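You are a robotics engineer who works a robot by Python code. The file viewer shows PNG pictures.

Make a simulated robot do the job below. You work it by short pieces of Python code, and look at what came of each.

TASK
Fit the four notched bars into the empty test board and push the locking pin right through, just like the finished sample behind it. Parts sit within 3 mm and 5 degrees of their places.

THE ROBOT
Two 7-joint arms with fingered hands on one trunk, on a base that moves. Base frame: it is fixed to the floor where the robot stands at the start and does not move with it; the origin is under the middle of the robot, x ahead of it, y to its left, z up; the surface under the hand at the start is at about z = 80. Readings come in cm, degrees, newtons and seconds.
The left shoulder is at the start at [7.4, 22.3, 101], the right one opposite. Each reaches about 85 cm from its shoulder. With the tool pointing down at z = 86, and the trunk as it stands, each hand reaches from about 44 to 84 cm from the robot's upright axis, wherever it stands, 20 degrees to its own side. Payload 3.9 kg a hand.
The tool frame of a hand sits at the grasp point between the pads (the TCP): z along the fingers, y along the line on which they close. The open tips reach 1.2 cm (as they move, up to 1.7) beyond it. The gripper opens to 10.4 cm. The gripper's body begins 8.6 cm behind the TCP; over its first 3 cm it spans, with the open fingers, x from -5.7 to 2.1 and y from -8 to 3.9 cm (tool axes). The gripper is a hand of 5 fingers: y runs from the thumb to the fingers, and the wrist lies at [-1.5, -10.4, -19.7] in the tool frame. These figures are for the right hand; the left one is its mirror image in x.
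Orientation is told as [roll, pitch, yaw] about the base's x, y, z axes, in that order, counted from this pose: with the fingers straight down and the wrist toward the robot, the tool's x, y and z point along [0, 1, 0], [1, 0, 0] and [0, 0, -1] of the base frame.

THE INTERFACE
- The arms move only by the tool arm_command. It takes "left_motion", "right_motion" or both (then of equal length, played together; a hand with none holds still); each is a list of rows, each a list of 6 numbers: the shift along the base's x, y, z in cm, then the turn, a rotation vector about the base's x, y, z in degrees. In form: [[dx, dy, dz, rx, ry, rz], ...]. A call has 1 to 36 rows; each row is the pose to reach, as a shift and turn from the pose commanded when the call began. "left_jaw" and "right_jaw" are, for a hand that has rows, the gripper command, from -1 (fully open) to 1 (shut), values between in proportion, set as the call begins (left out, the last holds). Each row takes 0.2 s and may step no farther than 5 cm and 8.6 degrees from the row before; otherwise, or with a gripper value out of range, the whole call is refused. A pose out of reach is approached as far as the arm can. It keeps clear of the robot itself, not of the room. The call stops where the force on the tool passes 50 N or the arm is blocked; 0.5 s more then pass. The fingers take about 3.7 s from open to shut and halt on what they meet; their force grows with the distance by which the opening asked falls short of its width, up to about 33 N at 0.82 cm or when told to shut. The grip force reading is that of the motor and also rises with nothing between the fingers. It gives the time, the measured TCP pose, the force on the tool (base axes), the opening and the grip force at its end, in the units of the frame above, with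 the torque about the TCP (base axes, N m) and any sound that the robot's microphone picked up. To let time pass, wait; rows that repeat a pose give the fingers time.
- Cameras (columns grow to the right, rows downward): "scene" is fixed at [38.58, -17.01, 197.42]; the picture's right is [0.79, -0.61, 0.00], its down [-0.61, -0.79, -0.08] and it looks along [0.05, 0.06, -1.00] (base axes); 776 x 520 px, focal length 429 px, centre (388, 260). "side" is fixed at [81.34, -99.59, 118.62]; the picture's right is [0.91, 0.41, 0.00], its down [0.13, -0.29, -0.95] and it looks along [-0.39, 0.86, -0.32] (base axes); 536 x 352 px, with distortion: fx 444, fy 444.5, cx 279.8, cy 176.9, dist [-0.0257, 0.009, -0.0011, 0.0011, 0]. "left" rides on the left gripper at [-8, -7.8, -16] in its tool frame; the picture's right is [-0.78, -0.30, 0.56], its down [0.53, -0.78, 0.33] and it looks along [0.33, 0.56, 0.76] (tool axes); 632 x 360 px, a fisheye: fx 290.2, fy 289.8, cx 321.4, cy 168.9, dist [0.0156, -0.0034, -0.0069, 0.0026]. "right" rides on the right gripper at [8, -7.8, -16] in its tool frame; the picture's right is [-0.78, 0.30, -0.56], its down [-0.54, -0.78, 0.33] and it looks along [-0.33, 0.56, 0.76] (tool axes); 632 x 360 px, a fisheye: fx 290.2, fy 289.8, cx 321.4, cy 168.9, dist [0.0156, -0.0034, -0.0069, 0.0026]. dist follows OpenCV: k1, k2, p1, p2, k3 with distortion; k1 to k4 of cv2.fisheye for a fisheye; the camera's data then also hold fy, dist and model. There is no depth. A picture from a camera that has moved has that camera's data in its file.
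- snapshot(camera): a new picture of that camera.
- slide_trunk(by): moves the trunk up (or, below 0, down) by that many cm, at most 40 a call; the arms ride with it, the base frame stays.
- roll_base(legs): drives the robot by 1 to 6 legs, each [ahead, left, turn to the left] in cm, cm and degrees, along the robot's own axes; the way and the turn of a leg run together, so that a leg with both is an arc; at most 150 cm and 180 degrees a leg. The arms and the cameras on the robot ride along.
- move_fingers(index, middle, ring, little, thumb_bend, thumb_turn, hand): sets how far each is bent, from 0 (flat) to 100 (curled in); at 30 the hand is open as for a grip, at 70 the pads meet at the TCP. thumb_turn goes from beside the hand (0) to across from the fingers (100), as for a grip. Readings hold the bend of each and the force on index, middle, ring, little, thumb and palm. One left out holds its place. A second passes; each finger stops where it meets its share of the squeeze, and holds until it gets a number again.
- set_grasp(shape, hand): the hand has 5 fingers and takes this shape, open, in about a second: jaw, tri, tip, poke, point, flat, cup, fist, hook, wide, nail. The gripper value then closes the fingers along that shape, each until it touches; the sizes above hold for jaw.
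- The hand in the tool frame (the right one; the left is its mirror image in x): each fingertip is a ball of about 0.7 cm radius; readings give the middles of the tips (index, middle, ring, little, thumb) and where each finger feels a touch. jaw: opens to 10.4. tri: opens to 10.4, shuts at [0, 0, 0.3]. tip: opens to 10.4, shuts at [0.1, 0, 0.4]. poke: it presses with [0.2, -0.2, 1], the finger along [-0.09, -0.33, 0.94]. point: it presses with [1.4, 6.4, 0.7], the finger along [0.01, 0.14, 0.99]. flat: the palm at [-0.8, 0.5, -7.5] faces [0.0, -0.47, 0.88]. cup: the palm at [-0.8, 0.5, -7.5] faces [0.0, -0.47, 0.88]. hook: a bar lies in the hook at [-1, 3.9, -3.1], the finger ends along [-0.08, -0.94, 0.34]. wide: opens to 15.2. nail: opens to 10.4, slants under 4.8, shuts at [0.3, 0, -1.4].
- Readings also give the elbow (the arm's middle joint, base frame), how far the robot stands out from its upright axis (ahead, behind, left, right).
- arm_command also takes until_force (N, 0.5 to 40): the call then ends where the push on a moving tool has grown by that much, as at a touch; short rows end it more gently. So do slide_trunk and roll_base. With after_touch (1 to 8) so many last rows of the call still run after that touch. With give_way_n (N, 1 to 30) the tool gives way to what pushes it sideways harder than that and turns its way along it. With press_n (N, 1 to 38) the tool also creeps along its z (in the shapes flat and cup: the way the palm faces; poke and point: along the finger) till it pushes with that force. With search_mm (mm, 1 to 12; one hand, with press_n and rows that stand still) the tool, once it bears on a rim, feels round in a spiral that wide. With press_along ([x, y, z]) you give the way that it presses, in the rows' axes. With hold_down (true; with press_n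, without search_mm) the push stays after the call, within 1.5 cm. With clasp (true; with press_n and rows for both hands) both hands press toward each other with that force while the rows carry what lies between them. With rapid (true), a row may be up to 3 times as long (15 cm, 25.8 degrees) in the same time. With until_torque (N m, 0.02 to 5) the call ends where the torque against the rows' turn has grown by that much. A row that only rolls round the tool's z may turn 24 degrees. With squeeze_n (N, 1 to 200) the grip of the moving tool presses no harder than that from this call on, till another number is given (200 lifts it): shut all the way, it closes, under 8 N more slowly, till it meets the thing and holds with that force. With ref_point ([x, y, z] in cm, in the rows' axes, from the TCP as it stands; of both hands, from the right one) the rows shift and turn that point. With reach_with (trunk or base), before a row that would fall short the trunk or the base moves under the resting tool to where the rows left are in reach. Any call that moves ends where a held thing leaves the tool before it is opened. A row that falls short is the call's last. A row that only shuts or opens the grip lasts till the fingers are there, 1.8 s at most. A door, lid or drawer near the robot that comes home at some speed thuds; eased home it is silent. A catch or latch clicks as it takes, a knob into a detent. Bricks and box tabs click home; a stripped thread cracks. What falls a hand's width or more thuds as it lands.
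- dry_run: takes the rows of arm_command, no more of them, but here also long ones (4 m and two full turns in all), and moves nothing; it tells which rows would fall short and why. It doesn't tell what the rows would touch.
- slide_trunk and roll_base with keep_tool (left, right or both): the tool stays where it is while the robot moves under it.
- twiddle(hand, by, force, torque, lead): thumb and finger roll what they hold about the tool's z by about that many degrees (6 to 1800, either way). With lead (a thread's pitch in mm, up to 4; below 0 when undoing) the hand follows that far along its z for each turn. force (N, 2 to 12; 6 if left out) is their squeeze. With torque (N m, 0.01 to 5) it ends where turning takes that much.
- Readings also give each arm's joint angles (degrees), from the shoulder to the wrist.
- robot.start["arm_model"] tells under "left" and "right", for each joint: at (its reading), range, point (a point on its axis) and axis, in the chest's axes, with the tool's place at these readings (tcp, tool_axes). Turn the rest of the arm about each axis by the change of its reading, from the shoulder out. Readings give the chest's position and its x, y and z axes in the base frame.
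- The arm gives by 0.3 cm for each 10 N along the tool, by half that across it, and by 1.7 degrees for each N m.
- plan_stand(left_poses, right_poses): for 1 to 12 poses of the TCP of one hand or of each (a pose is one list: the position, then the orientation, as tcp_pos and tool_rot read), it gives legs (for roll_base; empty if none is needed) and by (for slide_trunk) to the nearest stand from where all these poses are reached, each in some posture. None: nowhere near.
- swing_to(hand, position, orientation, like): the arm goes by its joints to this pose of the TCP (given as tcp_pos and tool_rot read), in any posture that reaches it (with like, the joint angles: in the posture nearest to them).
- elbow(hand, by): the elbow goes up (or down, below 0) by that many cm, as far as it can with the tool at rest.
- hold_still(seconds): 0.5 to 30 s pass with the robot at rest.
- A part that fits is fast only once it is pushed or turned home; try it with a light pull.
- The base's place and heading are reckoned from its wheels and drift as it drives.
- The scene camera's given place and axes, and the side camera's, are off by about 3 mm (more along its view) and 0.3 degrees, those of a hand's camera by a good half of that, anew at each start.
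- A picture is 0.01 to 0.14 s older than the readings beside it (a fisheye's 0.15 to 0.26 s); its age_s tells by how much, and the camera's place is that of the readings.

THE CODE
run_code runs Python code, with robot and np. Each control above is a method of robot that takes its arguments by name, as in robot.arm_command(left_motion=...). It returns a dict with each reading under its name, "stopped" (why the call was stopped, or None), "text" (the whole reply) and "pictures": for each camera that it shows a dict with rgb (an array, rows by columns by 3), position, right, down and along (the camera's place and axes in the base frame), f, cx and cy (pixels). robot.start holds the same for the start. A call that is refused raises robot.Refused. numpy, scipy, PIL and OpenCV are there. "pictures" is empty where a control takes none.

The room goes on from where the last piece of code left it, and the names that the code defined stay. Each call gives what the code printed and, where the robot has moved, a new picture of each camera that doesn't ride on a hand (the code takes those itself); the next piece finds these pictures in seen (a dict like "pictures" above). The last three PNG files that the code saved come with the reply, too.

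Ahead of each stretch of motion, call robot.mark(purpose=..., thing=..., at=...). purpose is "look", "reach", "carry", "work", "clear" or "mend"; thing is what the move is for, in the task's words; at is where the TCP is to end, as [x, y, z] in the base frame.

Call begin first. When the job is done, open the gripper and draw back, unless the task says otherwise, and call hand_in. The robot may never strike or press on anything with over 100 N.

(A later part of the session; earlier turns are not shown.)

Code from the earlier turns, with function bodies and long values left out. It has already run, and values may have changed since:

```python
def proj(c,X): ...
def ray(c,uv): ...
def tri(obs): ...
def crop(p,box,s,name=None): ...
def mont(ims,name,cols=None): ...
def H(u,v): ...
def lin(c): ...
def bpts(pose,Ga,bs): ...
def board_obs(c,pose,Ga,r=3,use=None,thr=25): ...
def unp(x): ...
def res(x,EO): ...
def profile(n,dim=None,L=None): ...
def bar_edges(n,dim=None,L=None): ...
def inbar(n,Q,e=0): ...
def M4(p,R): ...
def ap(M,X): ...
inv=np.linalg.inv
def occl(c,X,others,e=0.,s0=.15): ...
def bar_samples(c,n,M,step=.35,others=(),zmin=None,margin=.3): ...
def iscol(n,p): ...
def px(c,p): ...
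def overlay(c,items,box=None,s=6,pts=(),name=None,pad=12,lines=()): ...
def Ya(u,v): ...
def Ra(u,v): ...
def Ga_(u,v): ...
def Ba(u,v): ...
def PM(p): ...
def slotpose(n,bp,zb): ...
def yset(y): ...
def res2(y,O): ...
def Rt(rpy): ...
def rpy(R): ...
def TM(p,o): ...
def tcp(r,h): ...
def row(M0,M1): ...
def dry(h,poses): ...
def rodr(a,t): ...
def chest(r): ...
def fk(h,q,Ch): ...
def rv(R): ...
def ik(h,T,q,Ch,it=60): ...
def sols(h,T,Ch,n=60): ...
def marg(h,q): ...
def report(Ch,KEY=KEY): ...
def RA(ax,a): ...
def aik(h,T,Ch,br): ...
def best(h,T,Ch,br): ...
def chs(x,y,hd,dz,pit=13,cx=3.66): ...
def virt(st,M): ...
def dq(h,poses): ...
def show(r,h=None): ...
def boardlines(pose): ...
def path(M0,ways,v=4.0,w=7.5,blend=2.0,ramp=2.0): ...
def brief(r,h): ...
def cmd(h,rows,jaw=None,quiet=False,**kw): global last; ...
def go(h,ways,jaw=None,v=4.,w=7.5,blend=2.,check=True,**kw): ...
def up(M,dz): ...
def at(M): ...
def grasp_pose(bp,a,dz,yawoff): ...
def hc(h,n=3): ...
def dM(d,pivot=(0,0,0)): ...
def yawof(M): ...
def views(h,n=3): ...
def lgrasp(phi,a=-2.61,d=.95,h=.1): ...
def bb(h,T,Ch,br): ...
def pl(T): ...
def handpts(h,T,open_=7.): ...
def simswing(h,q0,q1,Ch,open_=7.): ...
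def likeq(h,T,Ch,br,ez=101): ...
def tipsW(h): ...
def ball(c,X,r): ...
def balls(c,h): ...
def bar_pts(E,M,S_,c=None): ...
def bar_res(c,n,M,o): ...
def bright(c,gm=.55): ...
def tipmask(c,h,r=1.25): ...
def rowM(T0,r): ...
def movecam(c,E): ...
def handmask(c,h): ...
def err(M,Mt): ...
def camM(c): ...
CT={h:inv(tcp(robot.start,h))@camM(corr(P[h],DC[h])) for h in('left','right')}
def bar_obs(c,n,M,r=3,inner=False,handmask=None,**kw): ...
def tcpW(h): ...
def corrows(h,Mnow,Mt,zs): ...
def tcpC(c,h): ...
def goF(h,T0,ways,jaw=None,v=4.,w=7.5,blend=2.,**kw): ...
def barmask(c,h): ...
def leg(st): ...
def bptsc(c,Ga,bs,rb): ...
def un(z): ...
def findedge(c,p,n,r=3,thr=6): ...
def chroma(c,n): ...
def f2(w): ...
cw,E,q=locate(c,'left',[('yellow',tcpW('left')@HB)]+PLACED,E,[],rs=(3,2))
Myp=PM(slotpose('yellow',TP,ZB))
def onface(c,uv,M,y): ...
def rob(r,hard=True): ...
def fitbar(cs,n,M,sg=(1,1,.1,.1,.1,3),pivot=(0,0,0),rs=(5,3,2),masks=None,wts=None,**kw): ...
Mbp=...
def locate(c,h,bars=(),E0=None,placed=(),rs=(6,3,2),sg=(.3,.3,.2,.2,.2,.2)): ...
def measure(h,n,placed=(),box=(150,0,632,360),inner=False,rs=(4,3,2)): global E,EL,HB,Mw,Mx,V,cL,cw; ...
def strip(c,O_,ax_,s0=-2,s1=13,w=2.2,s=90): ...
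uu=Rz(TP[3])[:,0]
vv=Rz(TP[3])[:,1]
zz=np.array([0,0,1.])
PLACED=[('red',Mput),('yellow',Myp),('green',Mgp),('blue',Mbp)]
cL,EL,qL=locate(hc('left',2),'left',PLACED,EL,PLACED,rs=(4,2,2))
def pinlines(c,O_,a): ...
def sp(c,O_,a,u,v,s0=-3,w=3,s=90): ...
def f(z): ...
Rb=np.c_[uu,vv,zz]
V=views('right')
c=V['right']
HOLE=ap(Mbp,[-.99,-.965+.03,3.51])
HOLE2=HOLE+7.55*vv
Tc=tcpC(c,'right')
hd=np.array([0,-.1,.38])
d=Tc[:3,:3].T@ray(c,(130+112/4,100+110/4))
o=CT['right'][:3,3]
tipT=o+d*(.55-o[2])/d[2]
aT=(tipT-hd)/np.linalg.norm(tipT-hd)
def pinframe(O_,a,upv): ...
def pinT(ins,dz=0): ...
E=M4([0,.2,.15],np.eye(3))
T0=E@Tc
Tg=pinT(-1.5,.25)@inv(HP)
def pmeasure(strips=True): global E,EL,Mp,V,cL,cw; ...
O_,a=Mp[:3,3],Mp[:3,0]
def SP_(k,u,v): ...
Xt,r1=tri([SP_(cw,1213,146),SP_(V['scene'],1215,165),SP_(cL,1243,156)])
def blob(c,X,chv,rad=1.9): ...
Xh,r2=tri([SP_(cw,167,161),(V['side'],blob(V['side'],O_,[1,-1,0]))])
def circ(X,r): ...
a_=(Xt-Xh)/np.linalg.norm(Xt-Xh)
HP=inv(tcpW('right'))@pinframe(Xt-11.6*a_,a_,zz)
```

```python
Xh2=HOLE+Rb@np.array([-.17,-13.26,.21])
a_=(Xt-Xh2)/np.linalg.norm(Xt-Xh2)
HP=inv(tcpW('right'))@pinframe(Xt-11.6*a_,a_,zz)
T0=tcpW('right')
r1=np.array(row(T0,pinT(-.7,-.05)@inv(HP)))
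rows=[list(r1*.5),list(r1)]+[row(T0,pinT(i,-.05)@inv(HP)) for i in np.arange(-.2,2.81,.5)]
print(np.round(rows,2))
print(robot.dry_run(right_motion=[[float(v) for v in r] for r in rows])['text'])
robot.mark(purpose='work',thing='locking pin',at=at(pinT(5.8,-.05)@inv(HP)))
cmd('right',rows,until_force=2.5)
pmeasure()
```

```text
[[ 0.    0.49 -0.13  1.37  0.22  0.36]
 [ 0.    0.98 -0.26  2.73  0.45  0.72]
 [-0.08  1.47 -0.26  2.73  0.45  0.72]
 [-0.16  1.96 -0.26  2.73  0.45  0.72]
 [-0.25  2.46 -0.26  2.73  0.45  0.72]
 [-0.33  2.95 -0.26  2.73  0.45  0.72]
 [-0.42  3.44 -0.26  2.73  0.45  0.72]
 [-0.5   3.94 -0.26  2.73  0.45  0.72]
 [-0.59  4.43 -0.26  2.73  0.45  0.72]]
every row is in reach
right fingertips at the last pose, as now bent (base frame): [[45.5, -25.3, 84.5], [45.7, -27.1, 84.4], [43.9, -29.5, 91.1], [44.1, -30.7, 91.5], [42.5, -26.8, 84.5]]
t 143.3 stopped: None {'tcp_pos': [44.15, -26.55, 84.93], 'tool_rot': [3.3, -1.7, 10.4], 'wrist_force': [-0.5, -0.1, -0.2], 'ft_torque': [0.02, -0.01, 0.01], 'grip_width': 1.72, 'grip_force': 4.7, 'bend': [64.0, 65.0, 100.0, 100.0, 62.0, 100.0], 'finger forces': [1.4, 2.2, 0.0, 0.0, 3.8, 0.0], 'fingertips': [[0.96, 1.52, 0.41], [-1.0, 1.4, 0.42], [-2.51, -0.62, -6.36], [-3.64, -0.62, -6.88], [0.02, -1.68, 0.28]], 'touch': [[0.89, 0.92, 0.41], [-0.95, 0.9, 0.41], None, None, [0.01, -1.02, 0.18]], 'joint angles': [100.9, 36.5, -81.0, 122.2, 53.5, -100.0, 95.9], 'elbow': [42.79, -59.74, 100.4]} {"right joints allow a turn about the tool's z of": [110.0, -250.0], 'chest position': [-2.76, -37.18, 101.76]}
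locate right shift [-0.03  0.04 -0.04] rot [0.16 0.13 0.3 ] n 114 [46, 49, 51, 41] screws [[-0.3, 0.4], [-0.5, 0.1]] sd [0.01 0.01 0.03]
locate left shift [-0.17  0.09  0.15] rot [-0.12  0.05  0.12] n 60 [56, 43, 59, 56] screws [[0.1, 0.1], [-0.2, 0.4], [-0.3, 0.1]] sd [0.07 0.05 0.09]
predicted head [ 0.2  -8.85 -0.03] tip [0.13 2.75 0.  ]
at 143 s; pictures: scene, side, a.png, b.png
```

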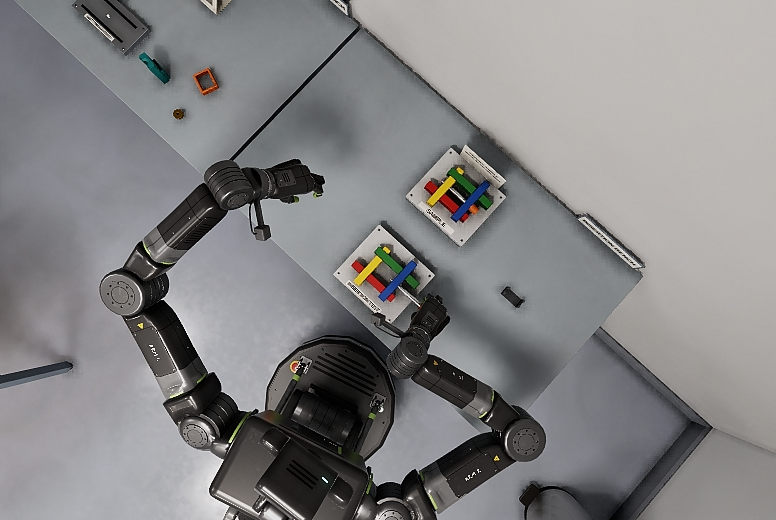

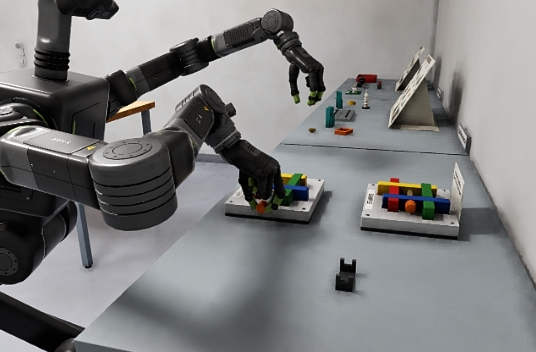

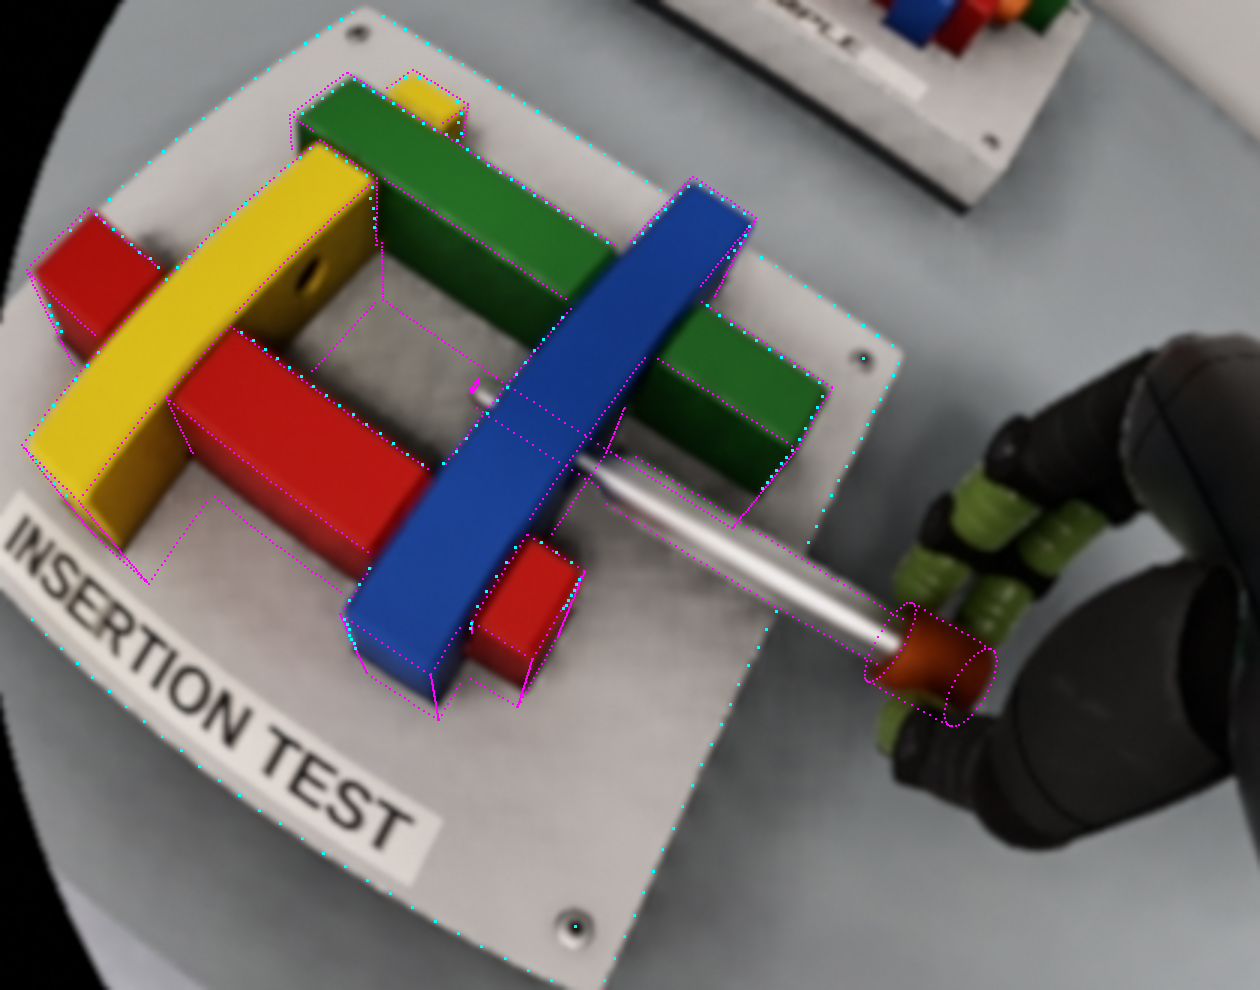

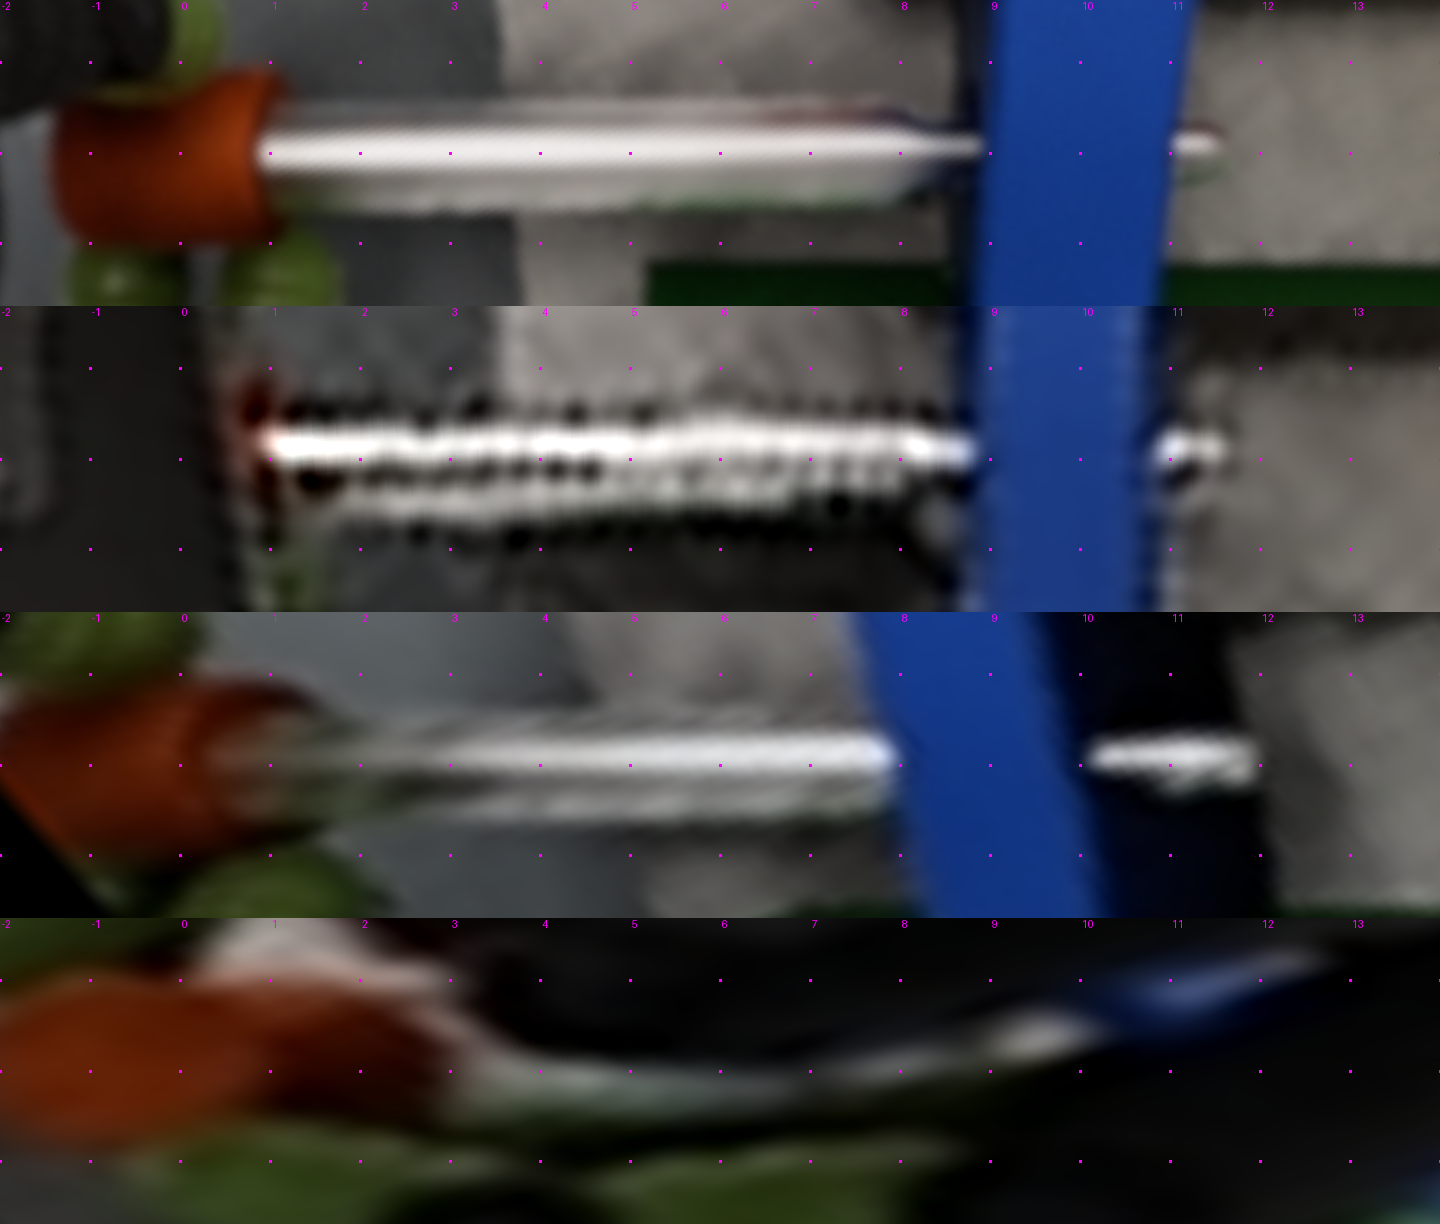

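```python
T0=tcpW('right')
rows=[row(T0,pinT(i,-.08)@inv(HP)) for i in [2.95,3.2,3.5,3.8,4.2,4.7,5.2,5.7]]
print(np.round(rows,2))
cmd('right',rows,until_force=2.5)
pmeasure()
```

```text
[[-0.23  0.17 -0.05 -0.12 -0.17 -0.31]
 [-0.27  0.41 -0.05 -0.12 -0.17 -0.31]
 [-0.32  0.71 -0.05 -0.12 -0.17 -0.31]
 [-0.37  1.   -0.05 -0.12 -0.17 -0.31]
 [-0.44  1.4  -0.05 -0.12 -0.17 -0.31]
 [-0.52  1.89 -0.05 -0.12 -0.17 -0.31]
 [-0.61  2.38 -0.05 -0.12 -0.17 -0.31]
 [-0.69  2.88 -0.05 -0.12 -0.17 -0.31]]
t 145.5 stopped: None {'tcp_pos': [43.38, -23.49, 84.81], 'tool_rot': [3.5, -1.9, 9.9], 'wrist_force': [-1.1, 0.7, -1.2], 'ft_torque': [0.01, -0.01, 0.0], 'grip_width': 1.72, 'grip_force': 4.9, 'bend': [64.0, 65.0, 100.0, 100.0, 62.0, 100.0], 'finger forces': [1.5, 2.3, 0.0, 0.0, 3.8, 0.1], 'fingertips': [[0.96, 1.52, 0.41], [-1.0, 1.4, 0.42], [-2.51, -0.62, -6.36], [-3.64, -0.62, -6.88], [0.02, -1.68, 0.28]], 'touch': [[0.87, 0.88, 0.42], [-0.91, 0.92, 0.46], None, None, [-0.01, -1.08, 0.13]], 'joint angles': [101.3, 30.9, -82.1, 118.8, 52.8, -101.2, 98.5], 'elbow': [43.11, -56.36, 100.36]} {"right joints allow a turn about the tool's z of": [110.0, -250.0], 'chest position': [-2.78, -37.19, 101.79]}
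locate right shift [0.02 0.04 0.03] rot [0.2  0.23 0.28] n 111 [50, 49, 54, 67] screws [[-0.3, 0.4], [-0.2, 0.6], [-1.2, 0.3]] sd [0.01 0.01 0.02]
locate left shift [-0.16  0.09  0.13] rot [-0.1   0.05  0.13] n 53 [57, 43, 59, 56] screws [[0.1, 0.0], [-0.1, 0.5], [-0.2, 0.1]] sd [0.07 0.05 0.09]
predicted head [-0.03 -5.97 -0.06] tip [ 0.01  5.63 -0.  ]
at 145 s; pictures: scene, side, a.png, b.png
```

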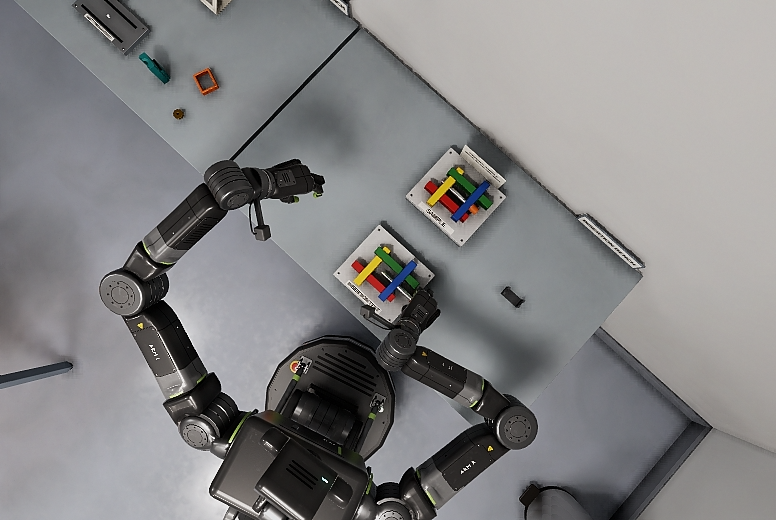

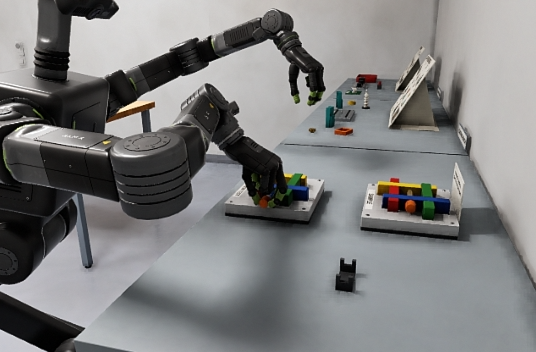

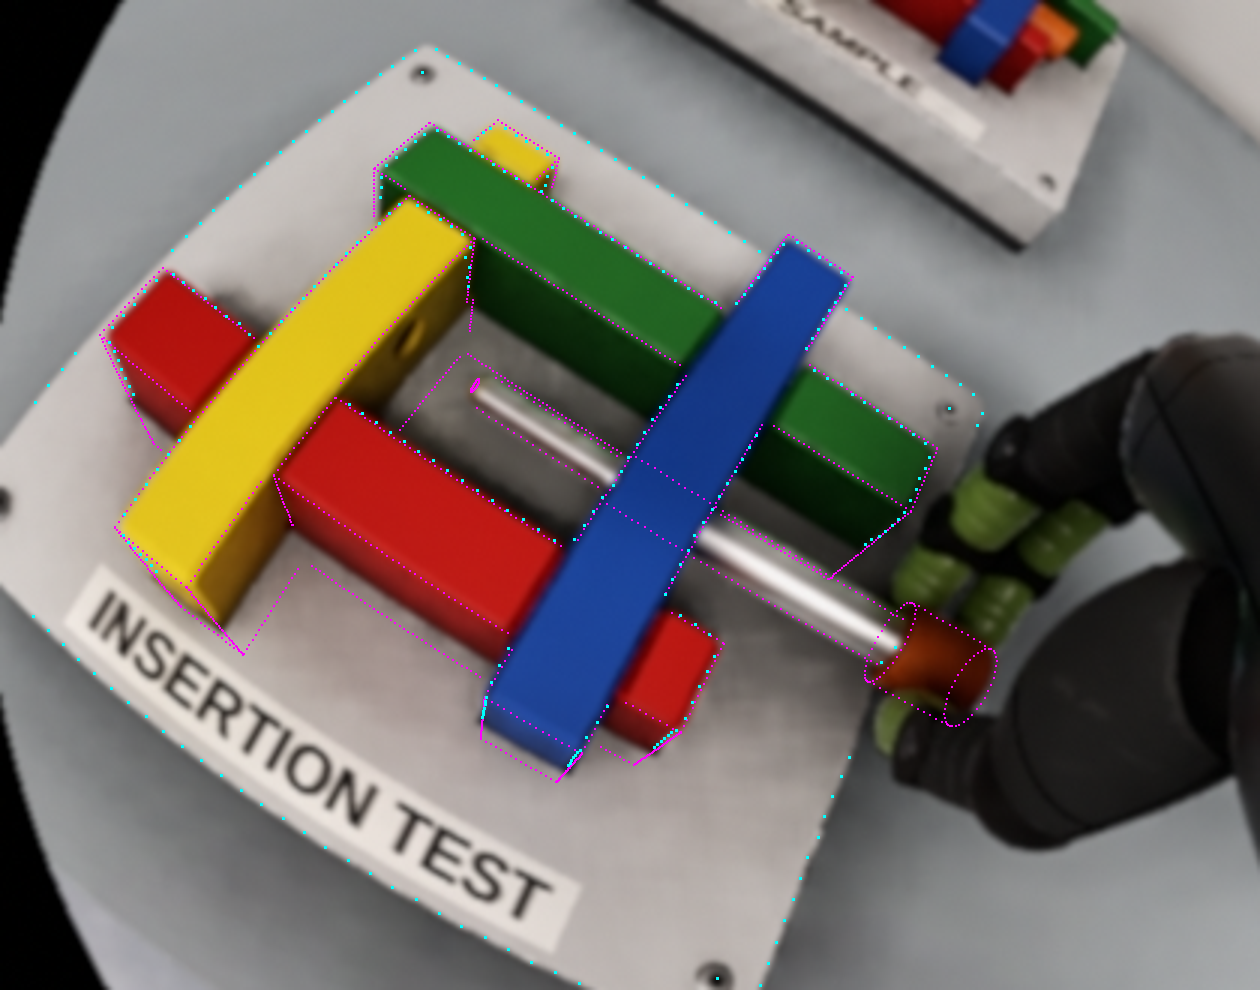

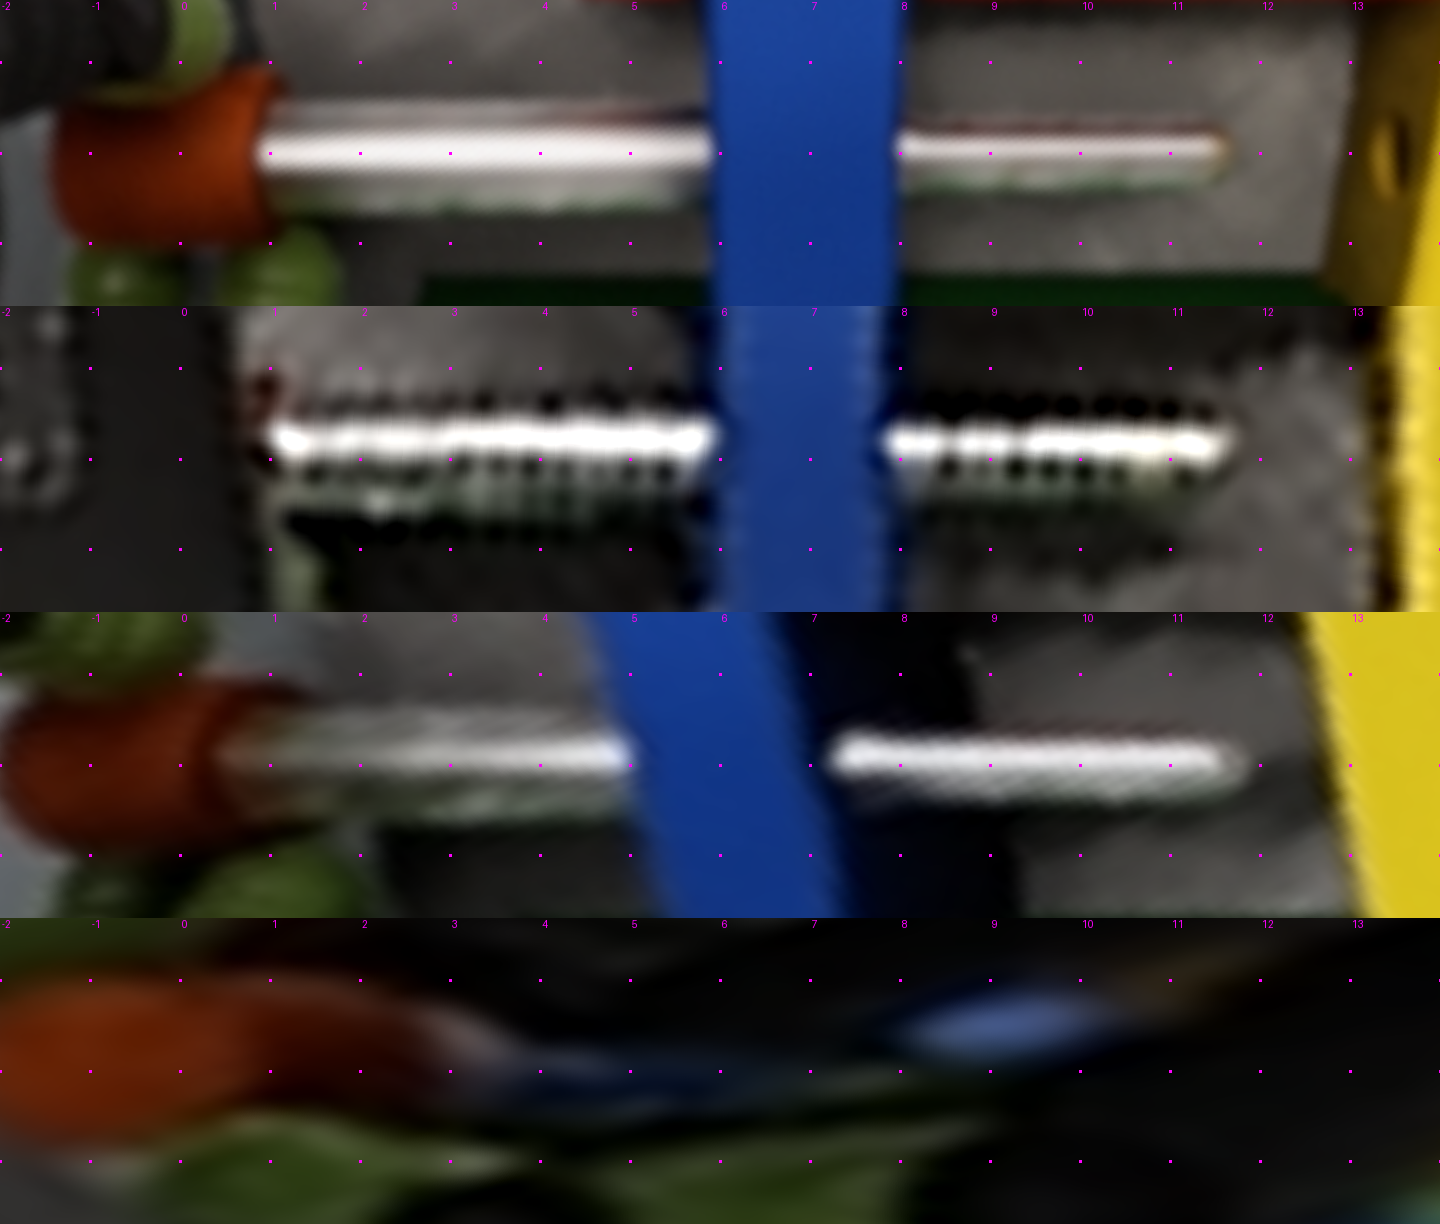

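```python
T0=tcpW('right')
PK=np.array([.2,-.2,1.])-.7*np.array([-.09,-.33,.94])
def pokeT(u,v,z,roll=30):
    R_=TM([0,0,0],[roll,0,9.7])[:3,:3]
    return M4(HOLE+Rb@np.array([u,v,z])-R_@PK,R_)
T1=T0.copy();T1[:3,3]+=-2.6*vv+.2*zz
T2=pokeT(0,-9.6,0)
print(pl(T2))
rows=[[0]*6]*3+[list(r) for r in path(T0,[T1,T2],1.2,6.,.8)]
print(np.round(rows,2))
print(robot.dry_run(right_motion=[[float(v) for v in r] for r in rows+[row(T0,pokeT(0,-2.7,0))]])['text'])
```

```text
[44.05948465915995, -27.485000440333536, 84.87222751270399, 29.999999999999996, 0.0, 9.700000000000003]
[[ 0.    0.    0.    0.    0.    0.  ]
 [ 0.    0.    0.    0.    0.    0.  ]
 [ 0.    0.    0.    0.    0.    0.  ]
 [ 0.06 -0.37  0.03  0.    0.    0.  ]
 [ 0.22 -1.26  0.1   0.    0.    0.  ]
 [ 0.38 -2.25  0.17  0.47  0.11 -0.  ]
 [ 0.45 -2.79  0.17  3.96  0.97 -0.01]
 [ 0.47 -3.1   0.13  9.15  2.25 -0.02]
 [ 0.48 -3.4   0.09 14.33  3.52 -0.03]
 [ 0.5  -3.7   0.05 19.51  4.79 -0.04]
 [ 0.51 -3.96  0.02 23.92  5.87 -0.05]
 [ 0.51 -4.06  0.   25.73  6.32 -0.06]]
every row is in reach
right fingertips at the last pose, as now bent (base frame): [[44.1, -19.7, 84.9], [44.3, -21.2, 84.0], [43.1, -26.3, 89.1], [43.3, -27.5, 88.9], [41.1, -21.0, 84.5]]
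at 145 s; pictures: scene, side
```

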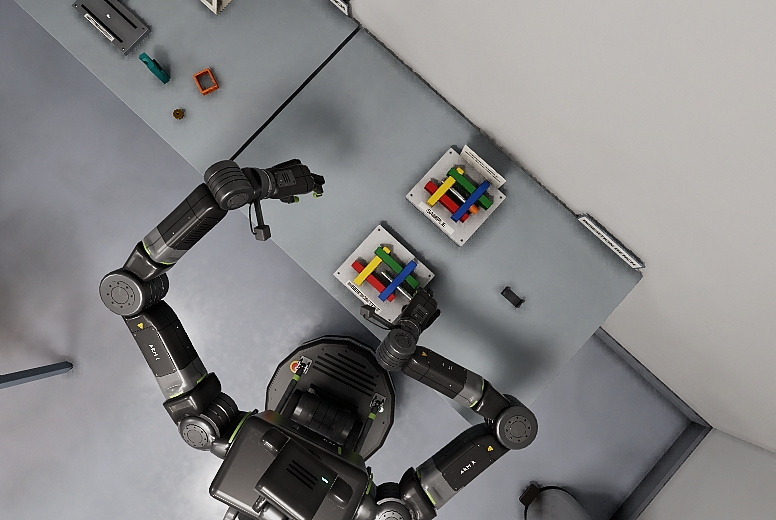

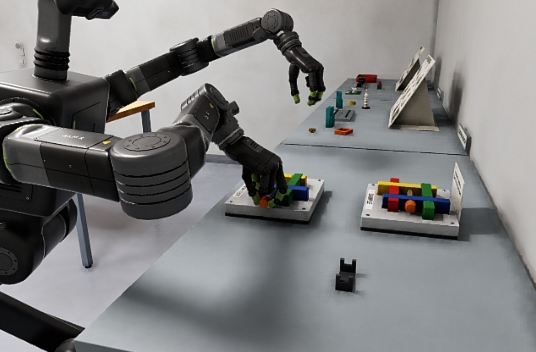

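```python
robot.mark(purpose='reach',thing='head of the locking pin',at=at(T2))
cmd('right',rows,jaw=.36)
V=views('right');c=V['right']
cw,E,q=locate(c,'right',PLACED,E,PLACED)
cL,EL,qL=locate(hc('left',3),'left',PLACED,EL,PLACED,rs=(4,2,2))
O_,a=pinT(5.63,-.08)[:3,3],vv
overlay(cw,PLACED,box=(60,0,480,330),s=3,pts=q,lines=pinlines(cw,O_,a),name='a.png')
mont([strip(k,O_,a,-2,14,1.7) for k in(cw,V['scene'],cL,V['side'])],'b.png',1)
```

```text
t 149.1 stopped: None {'tcp_pos': [43.99, -27.73, 84.79], 'tool_rot': [29.8, 0.2, 9.7], 'wrist_force': [-0.4, 0.0, -0.2], 'ft_torque': [-0.01, 0.02, 0.02], 'grip_width': 3.28, 'grip_force': 0.1, 'bend': [57.0, 57.0, 95.0, 96.0, 57.0, 100.0], 'finger forces': [0.0, 0.1, 0.1, 0.0, 0.1, 0.0], 'fingertips': [[0.85, 2.39, 0.47], [-0.95, 2.28, 0.41], [-2.44, -0.7, -5.54], [-3.71, -0.85, -6.11], [0.0, -2.41, 0.29]], 'joint angles': [89.3, 55.0, -73.7, 132.1, 47.9, -74.7, 104.5], 'elbow': [39.3, -70.24, 96.76]} {"right joints allow a turn about the tool's z of": [80.0, -50.0], 'chest position': [-2.77, -37.25, 101.75]}
locate right shift [-0.11  0.42 -0.01] rot [-0.19  0.02  0.32] n 101 [56, 48, 51, 56] screws [[-0.0, 0.3], [-0.0, 0.2], [0.1, 0.2]] sd [0.02 0.02 0.03]
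locate left shift [-0.18  0.07  0.17] rot [-0.11  0.04  0.14] n 59 [57, 45, 59, 56] screws [[0.2, 0.0], [-0.2, 0.2], [-0.1, 0.1]] sd [0.07 0.05 0.09]
at 149 s; pictures: scene, side, a.png, b.png
```

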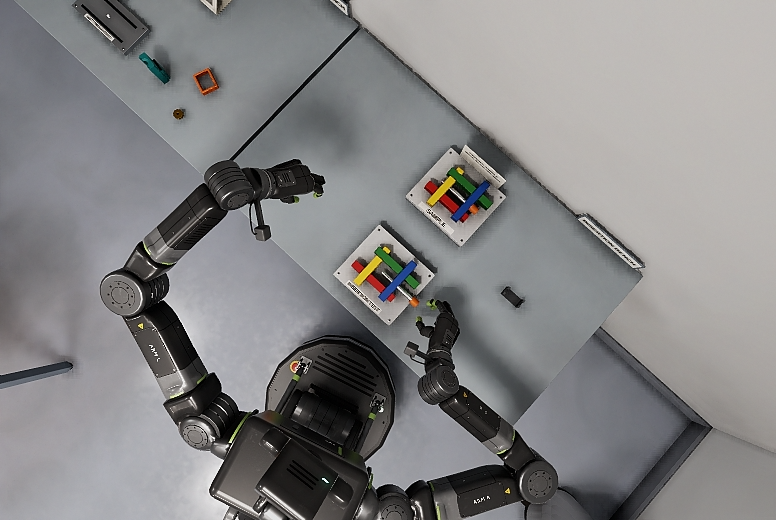

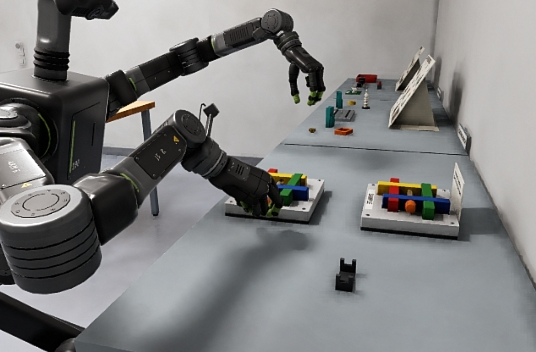

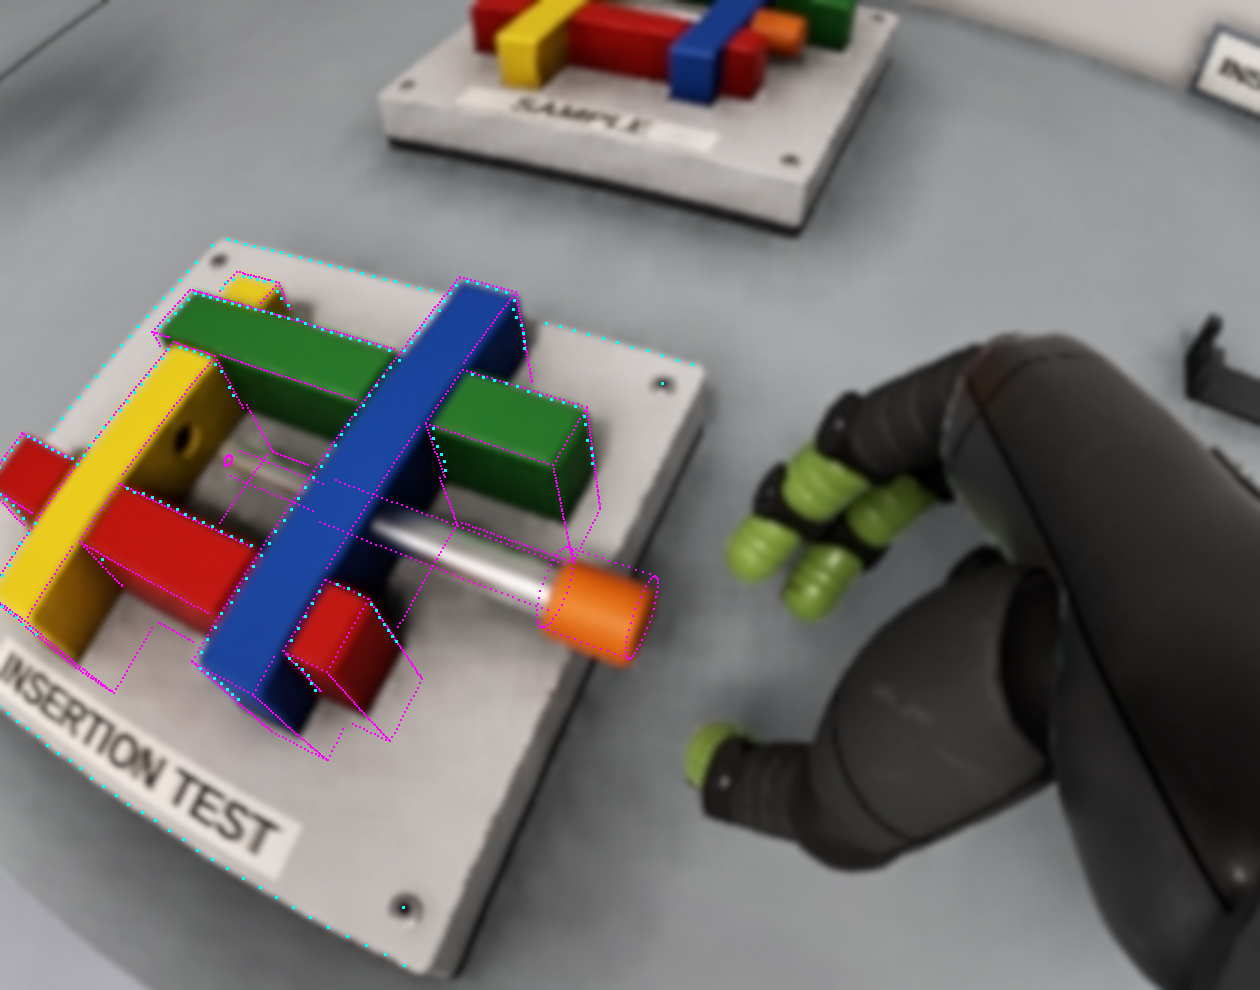

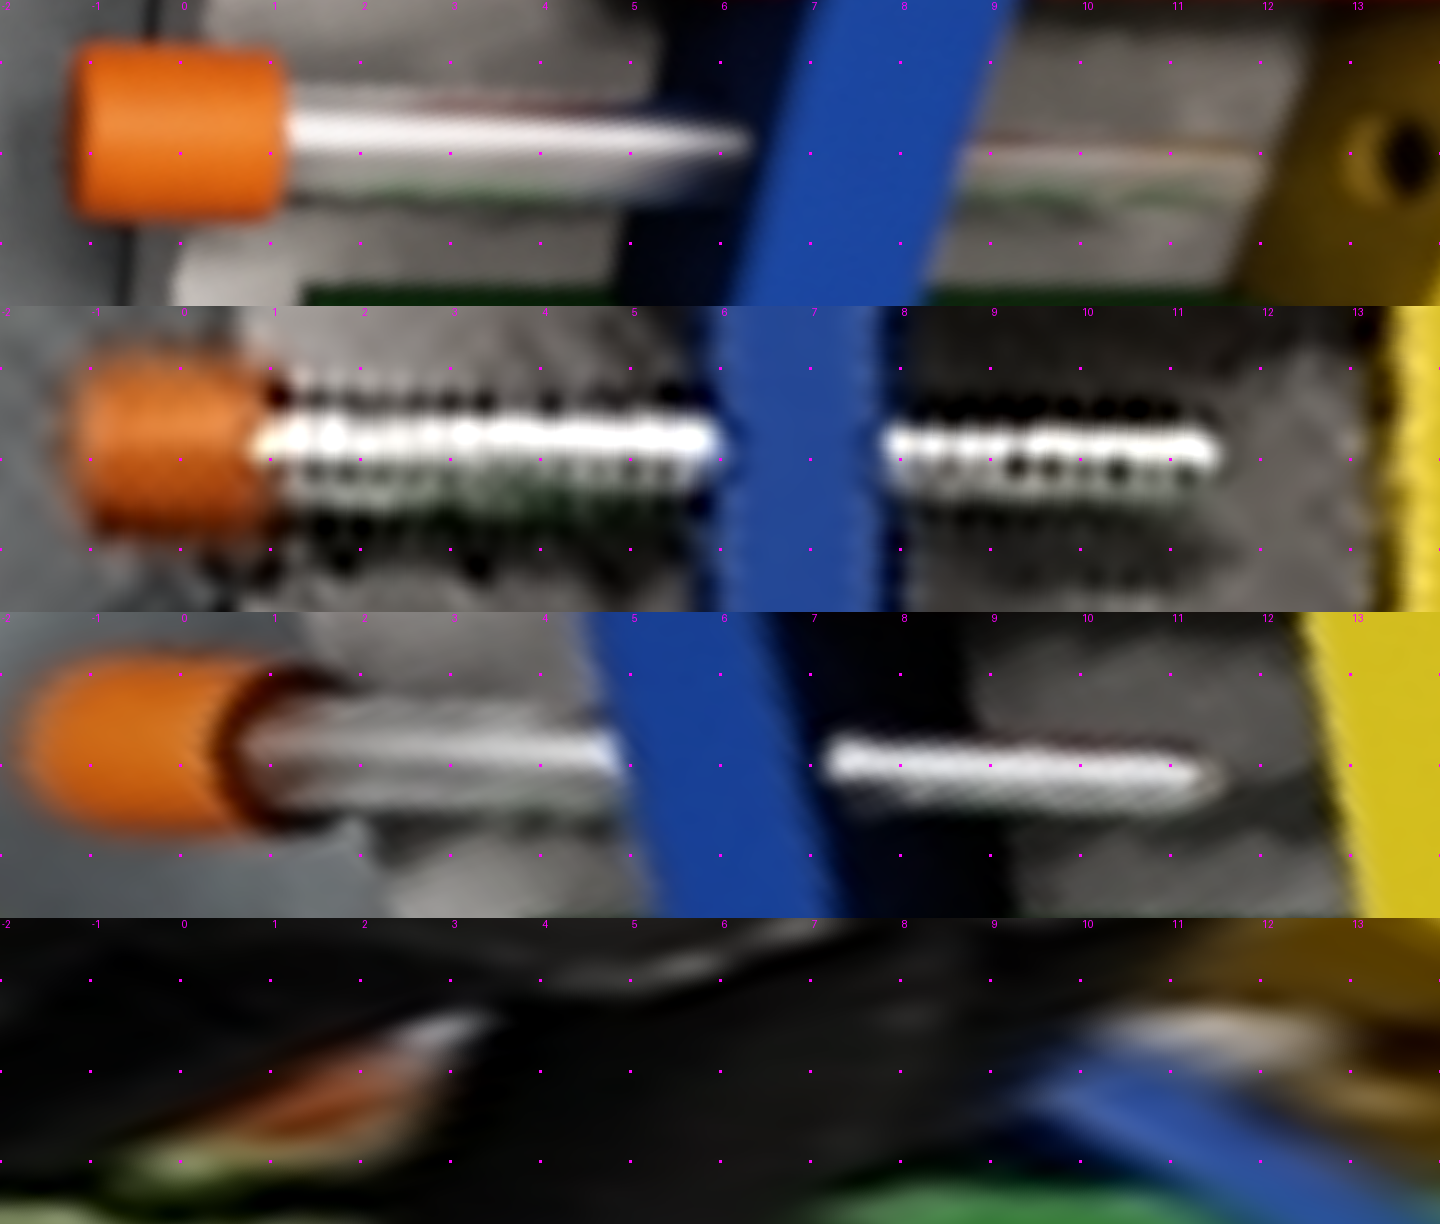

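```python
last=robot.set_grasp(shape='poke',hand='right');brief(last,'right')
V=views('right');c=V['right']
cw,E,q=locate(c,'right',PLACED,E,PLACED)
T0=tcpW('right')
for f_ in last['right_fingertips']: print((ap(T0,np.array(f_))-HOLE)@Rb)
overlay(cw,PLACED,box=(60,0,480,330),s=3,pts=q,lines=[ap(T0,np.array(last['right_fingertips']))],name='a.png')
mont([crop(V['side'],(200,140,340,240),6),crop(V['scene'],(360,250,480,350),6)],'b.png',2)
```

```text
t 150.7 stopped: None {'tcp_pos': [43.99, -27.74, 84.8], 'tool_rot': [29.7, 0.1, 9.5], 'wrist_force': [-0.4, 0.2, -0.3], 'ft_torque': [0.0, -0.02, -0.03], 'grip_width': 0.0, 'grip_force': 0.1, 'bend': [68.0, 91.0, 93.0, 92.0, 100.0, 94.0], 'finger forces': [0.0, 0.0, 0.1, 0.0, 0.0, 0.1], 'fingertips': [[0.06, 0.44, 0.44], [-0.84, -0.35, -4.42], [-2.5, -0.57, -5.21], [-3.85, -0.86, -5.59], [1.06, 0.03, -3.79]], 'joint angles': [89.3, 55.0, -73.7, 132.1, 47.9, -74.7, 104.5], 'elbow': [39.31, -70.39, 96.81]} {'chest position': [-2.77, -37.25, 101.75]}
locate right shift [-0.1   0.35 -0.03] rot [0.08 0.16 0.35] n 101 [56, 48, 53, 56] screws [[-0.1, 0.3], [-0.1, 0.4], [0.3, 0.3]] sd [0.02 0.02 0.03]
[ 0.36 -9.63 -0.23]
[ -0.42 -12.83   3.54]
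[ -0.63 -14.66   3.4 ]
[ -0.92 -16.02   3.06]
[ -0.04 -10.86   3.94]
at 151 s; pictures: scene, side, a.png, b.png
```

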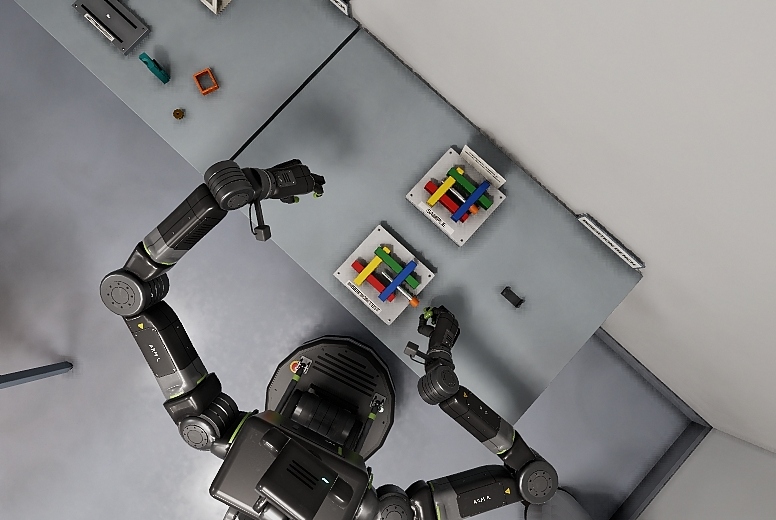

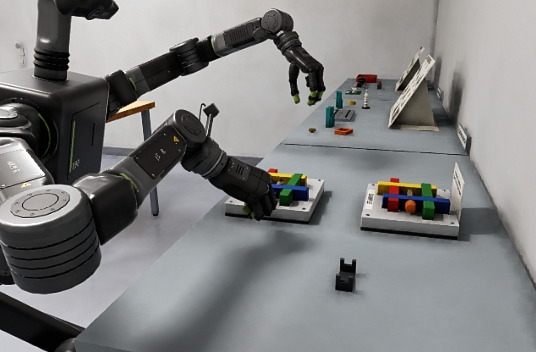

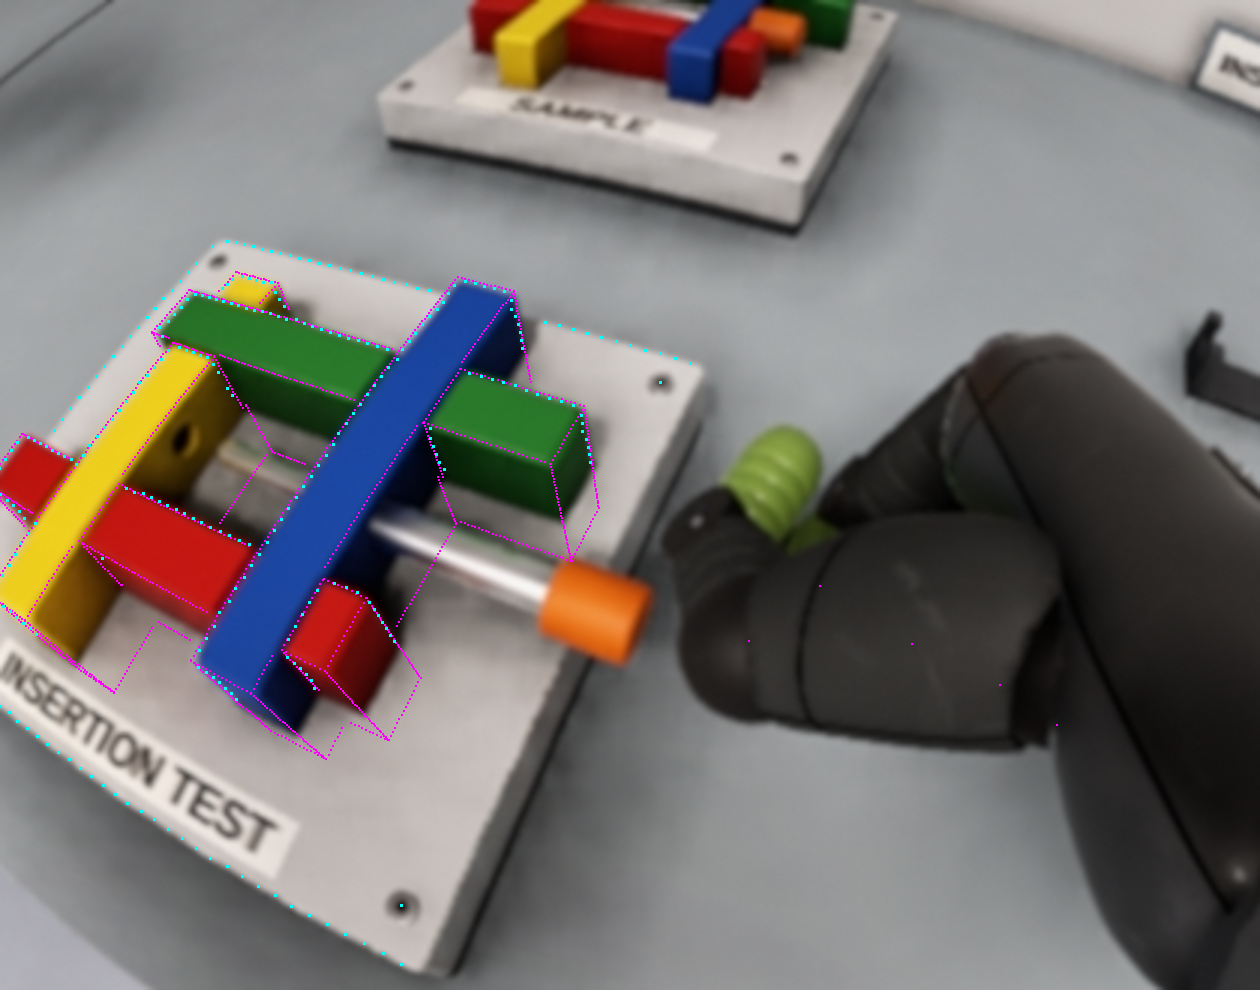

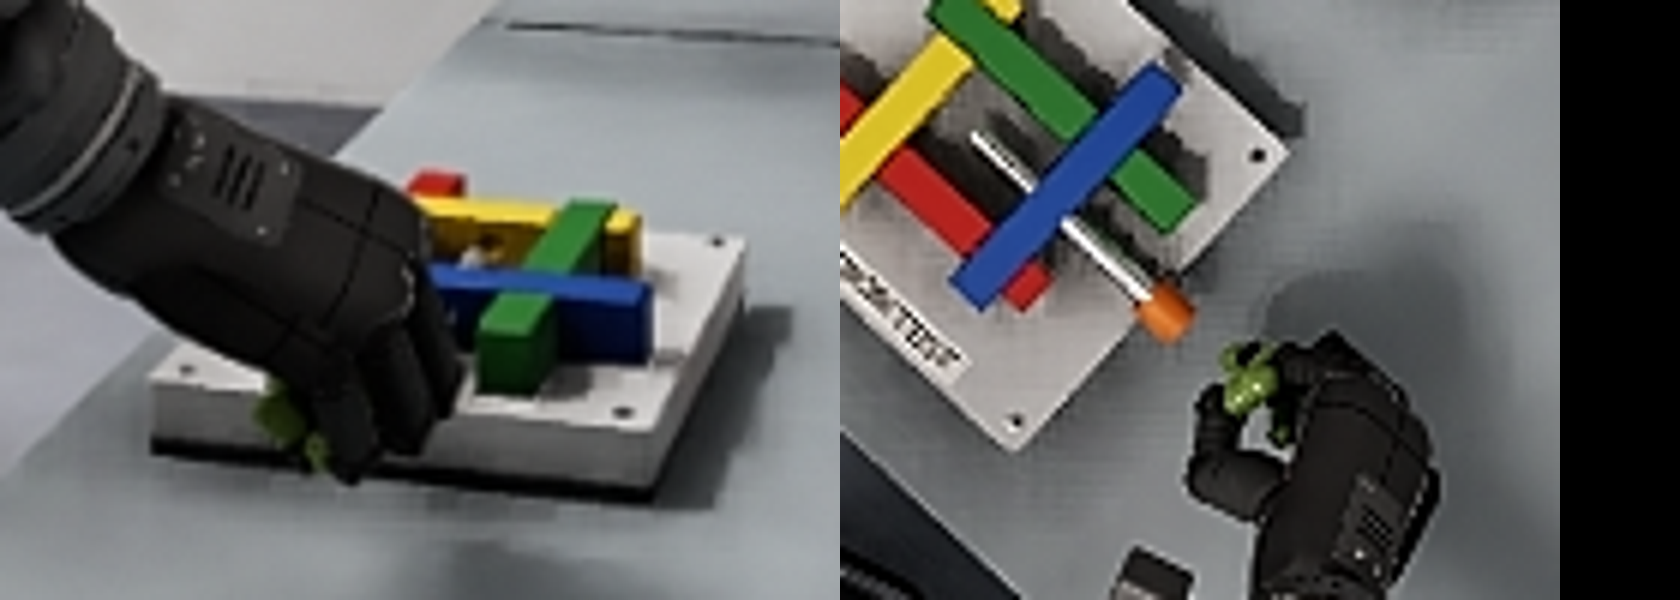

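```python
s_=robot.snapshot(camera='right')
print([k for k in s_.keys()][:40])
if 'right_fingertips' in s_:
    print(s_['right_fingertips'],s_['right_bend'])
    for f_ in s_['right_fingertips']: print((ap(T0,np.array(f_))-HOLE)@Rb)
print(PK,(ap(T0,PK)-HOLE)@Rb)
cL,EL,qL=locate(hc('left',3),'left',PLACED,EL,PLACED,rs=(4,2,2))
mont([strip(k,HOLE,vv,-14,2,4.,s=70) for k in(V['scene'],cL)],'b.png',1)
```

```text
['stopped', 'text', 'taken', 'pictures']
[0.26 0.03 0.34] [-0.05 -9.5  -0.04]
locate left shift [-0.16  0.08  0.14] rot [-0.11  0.06  0.12] n 55 [56, 42, 59, 56] screws [[0.1, -0.0], [-0.1, 0.2], [-0.2, 0.1]] sd [0.07 0.05 0.09]
at 151 s; pictures: b.png
```

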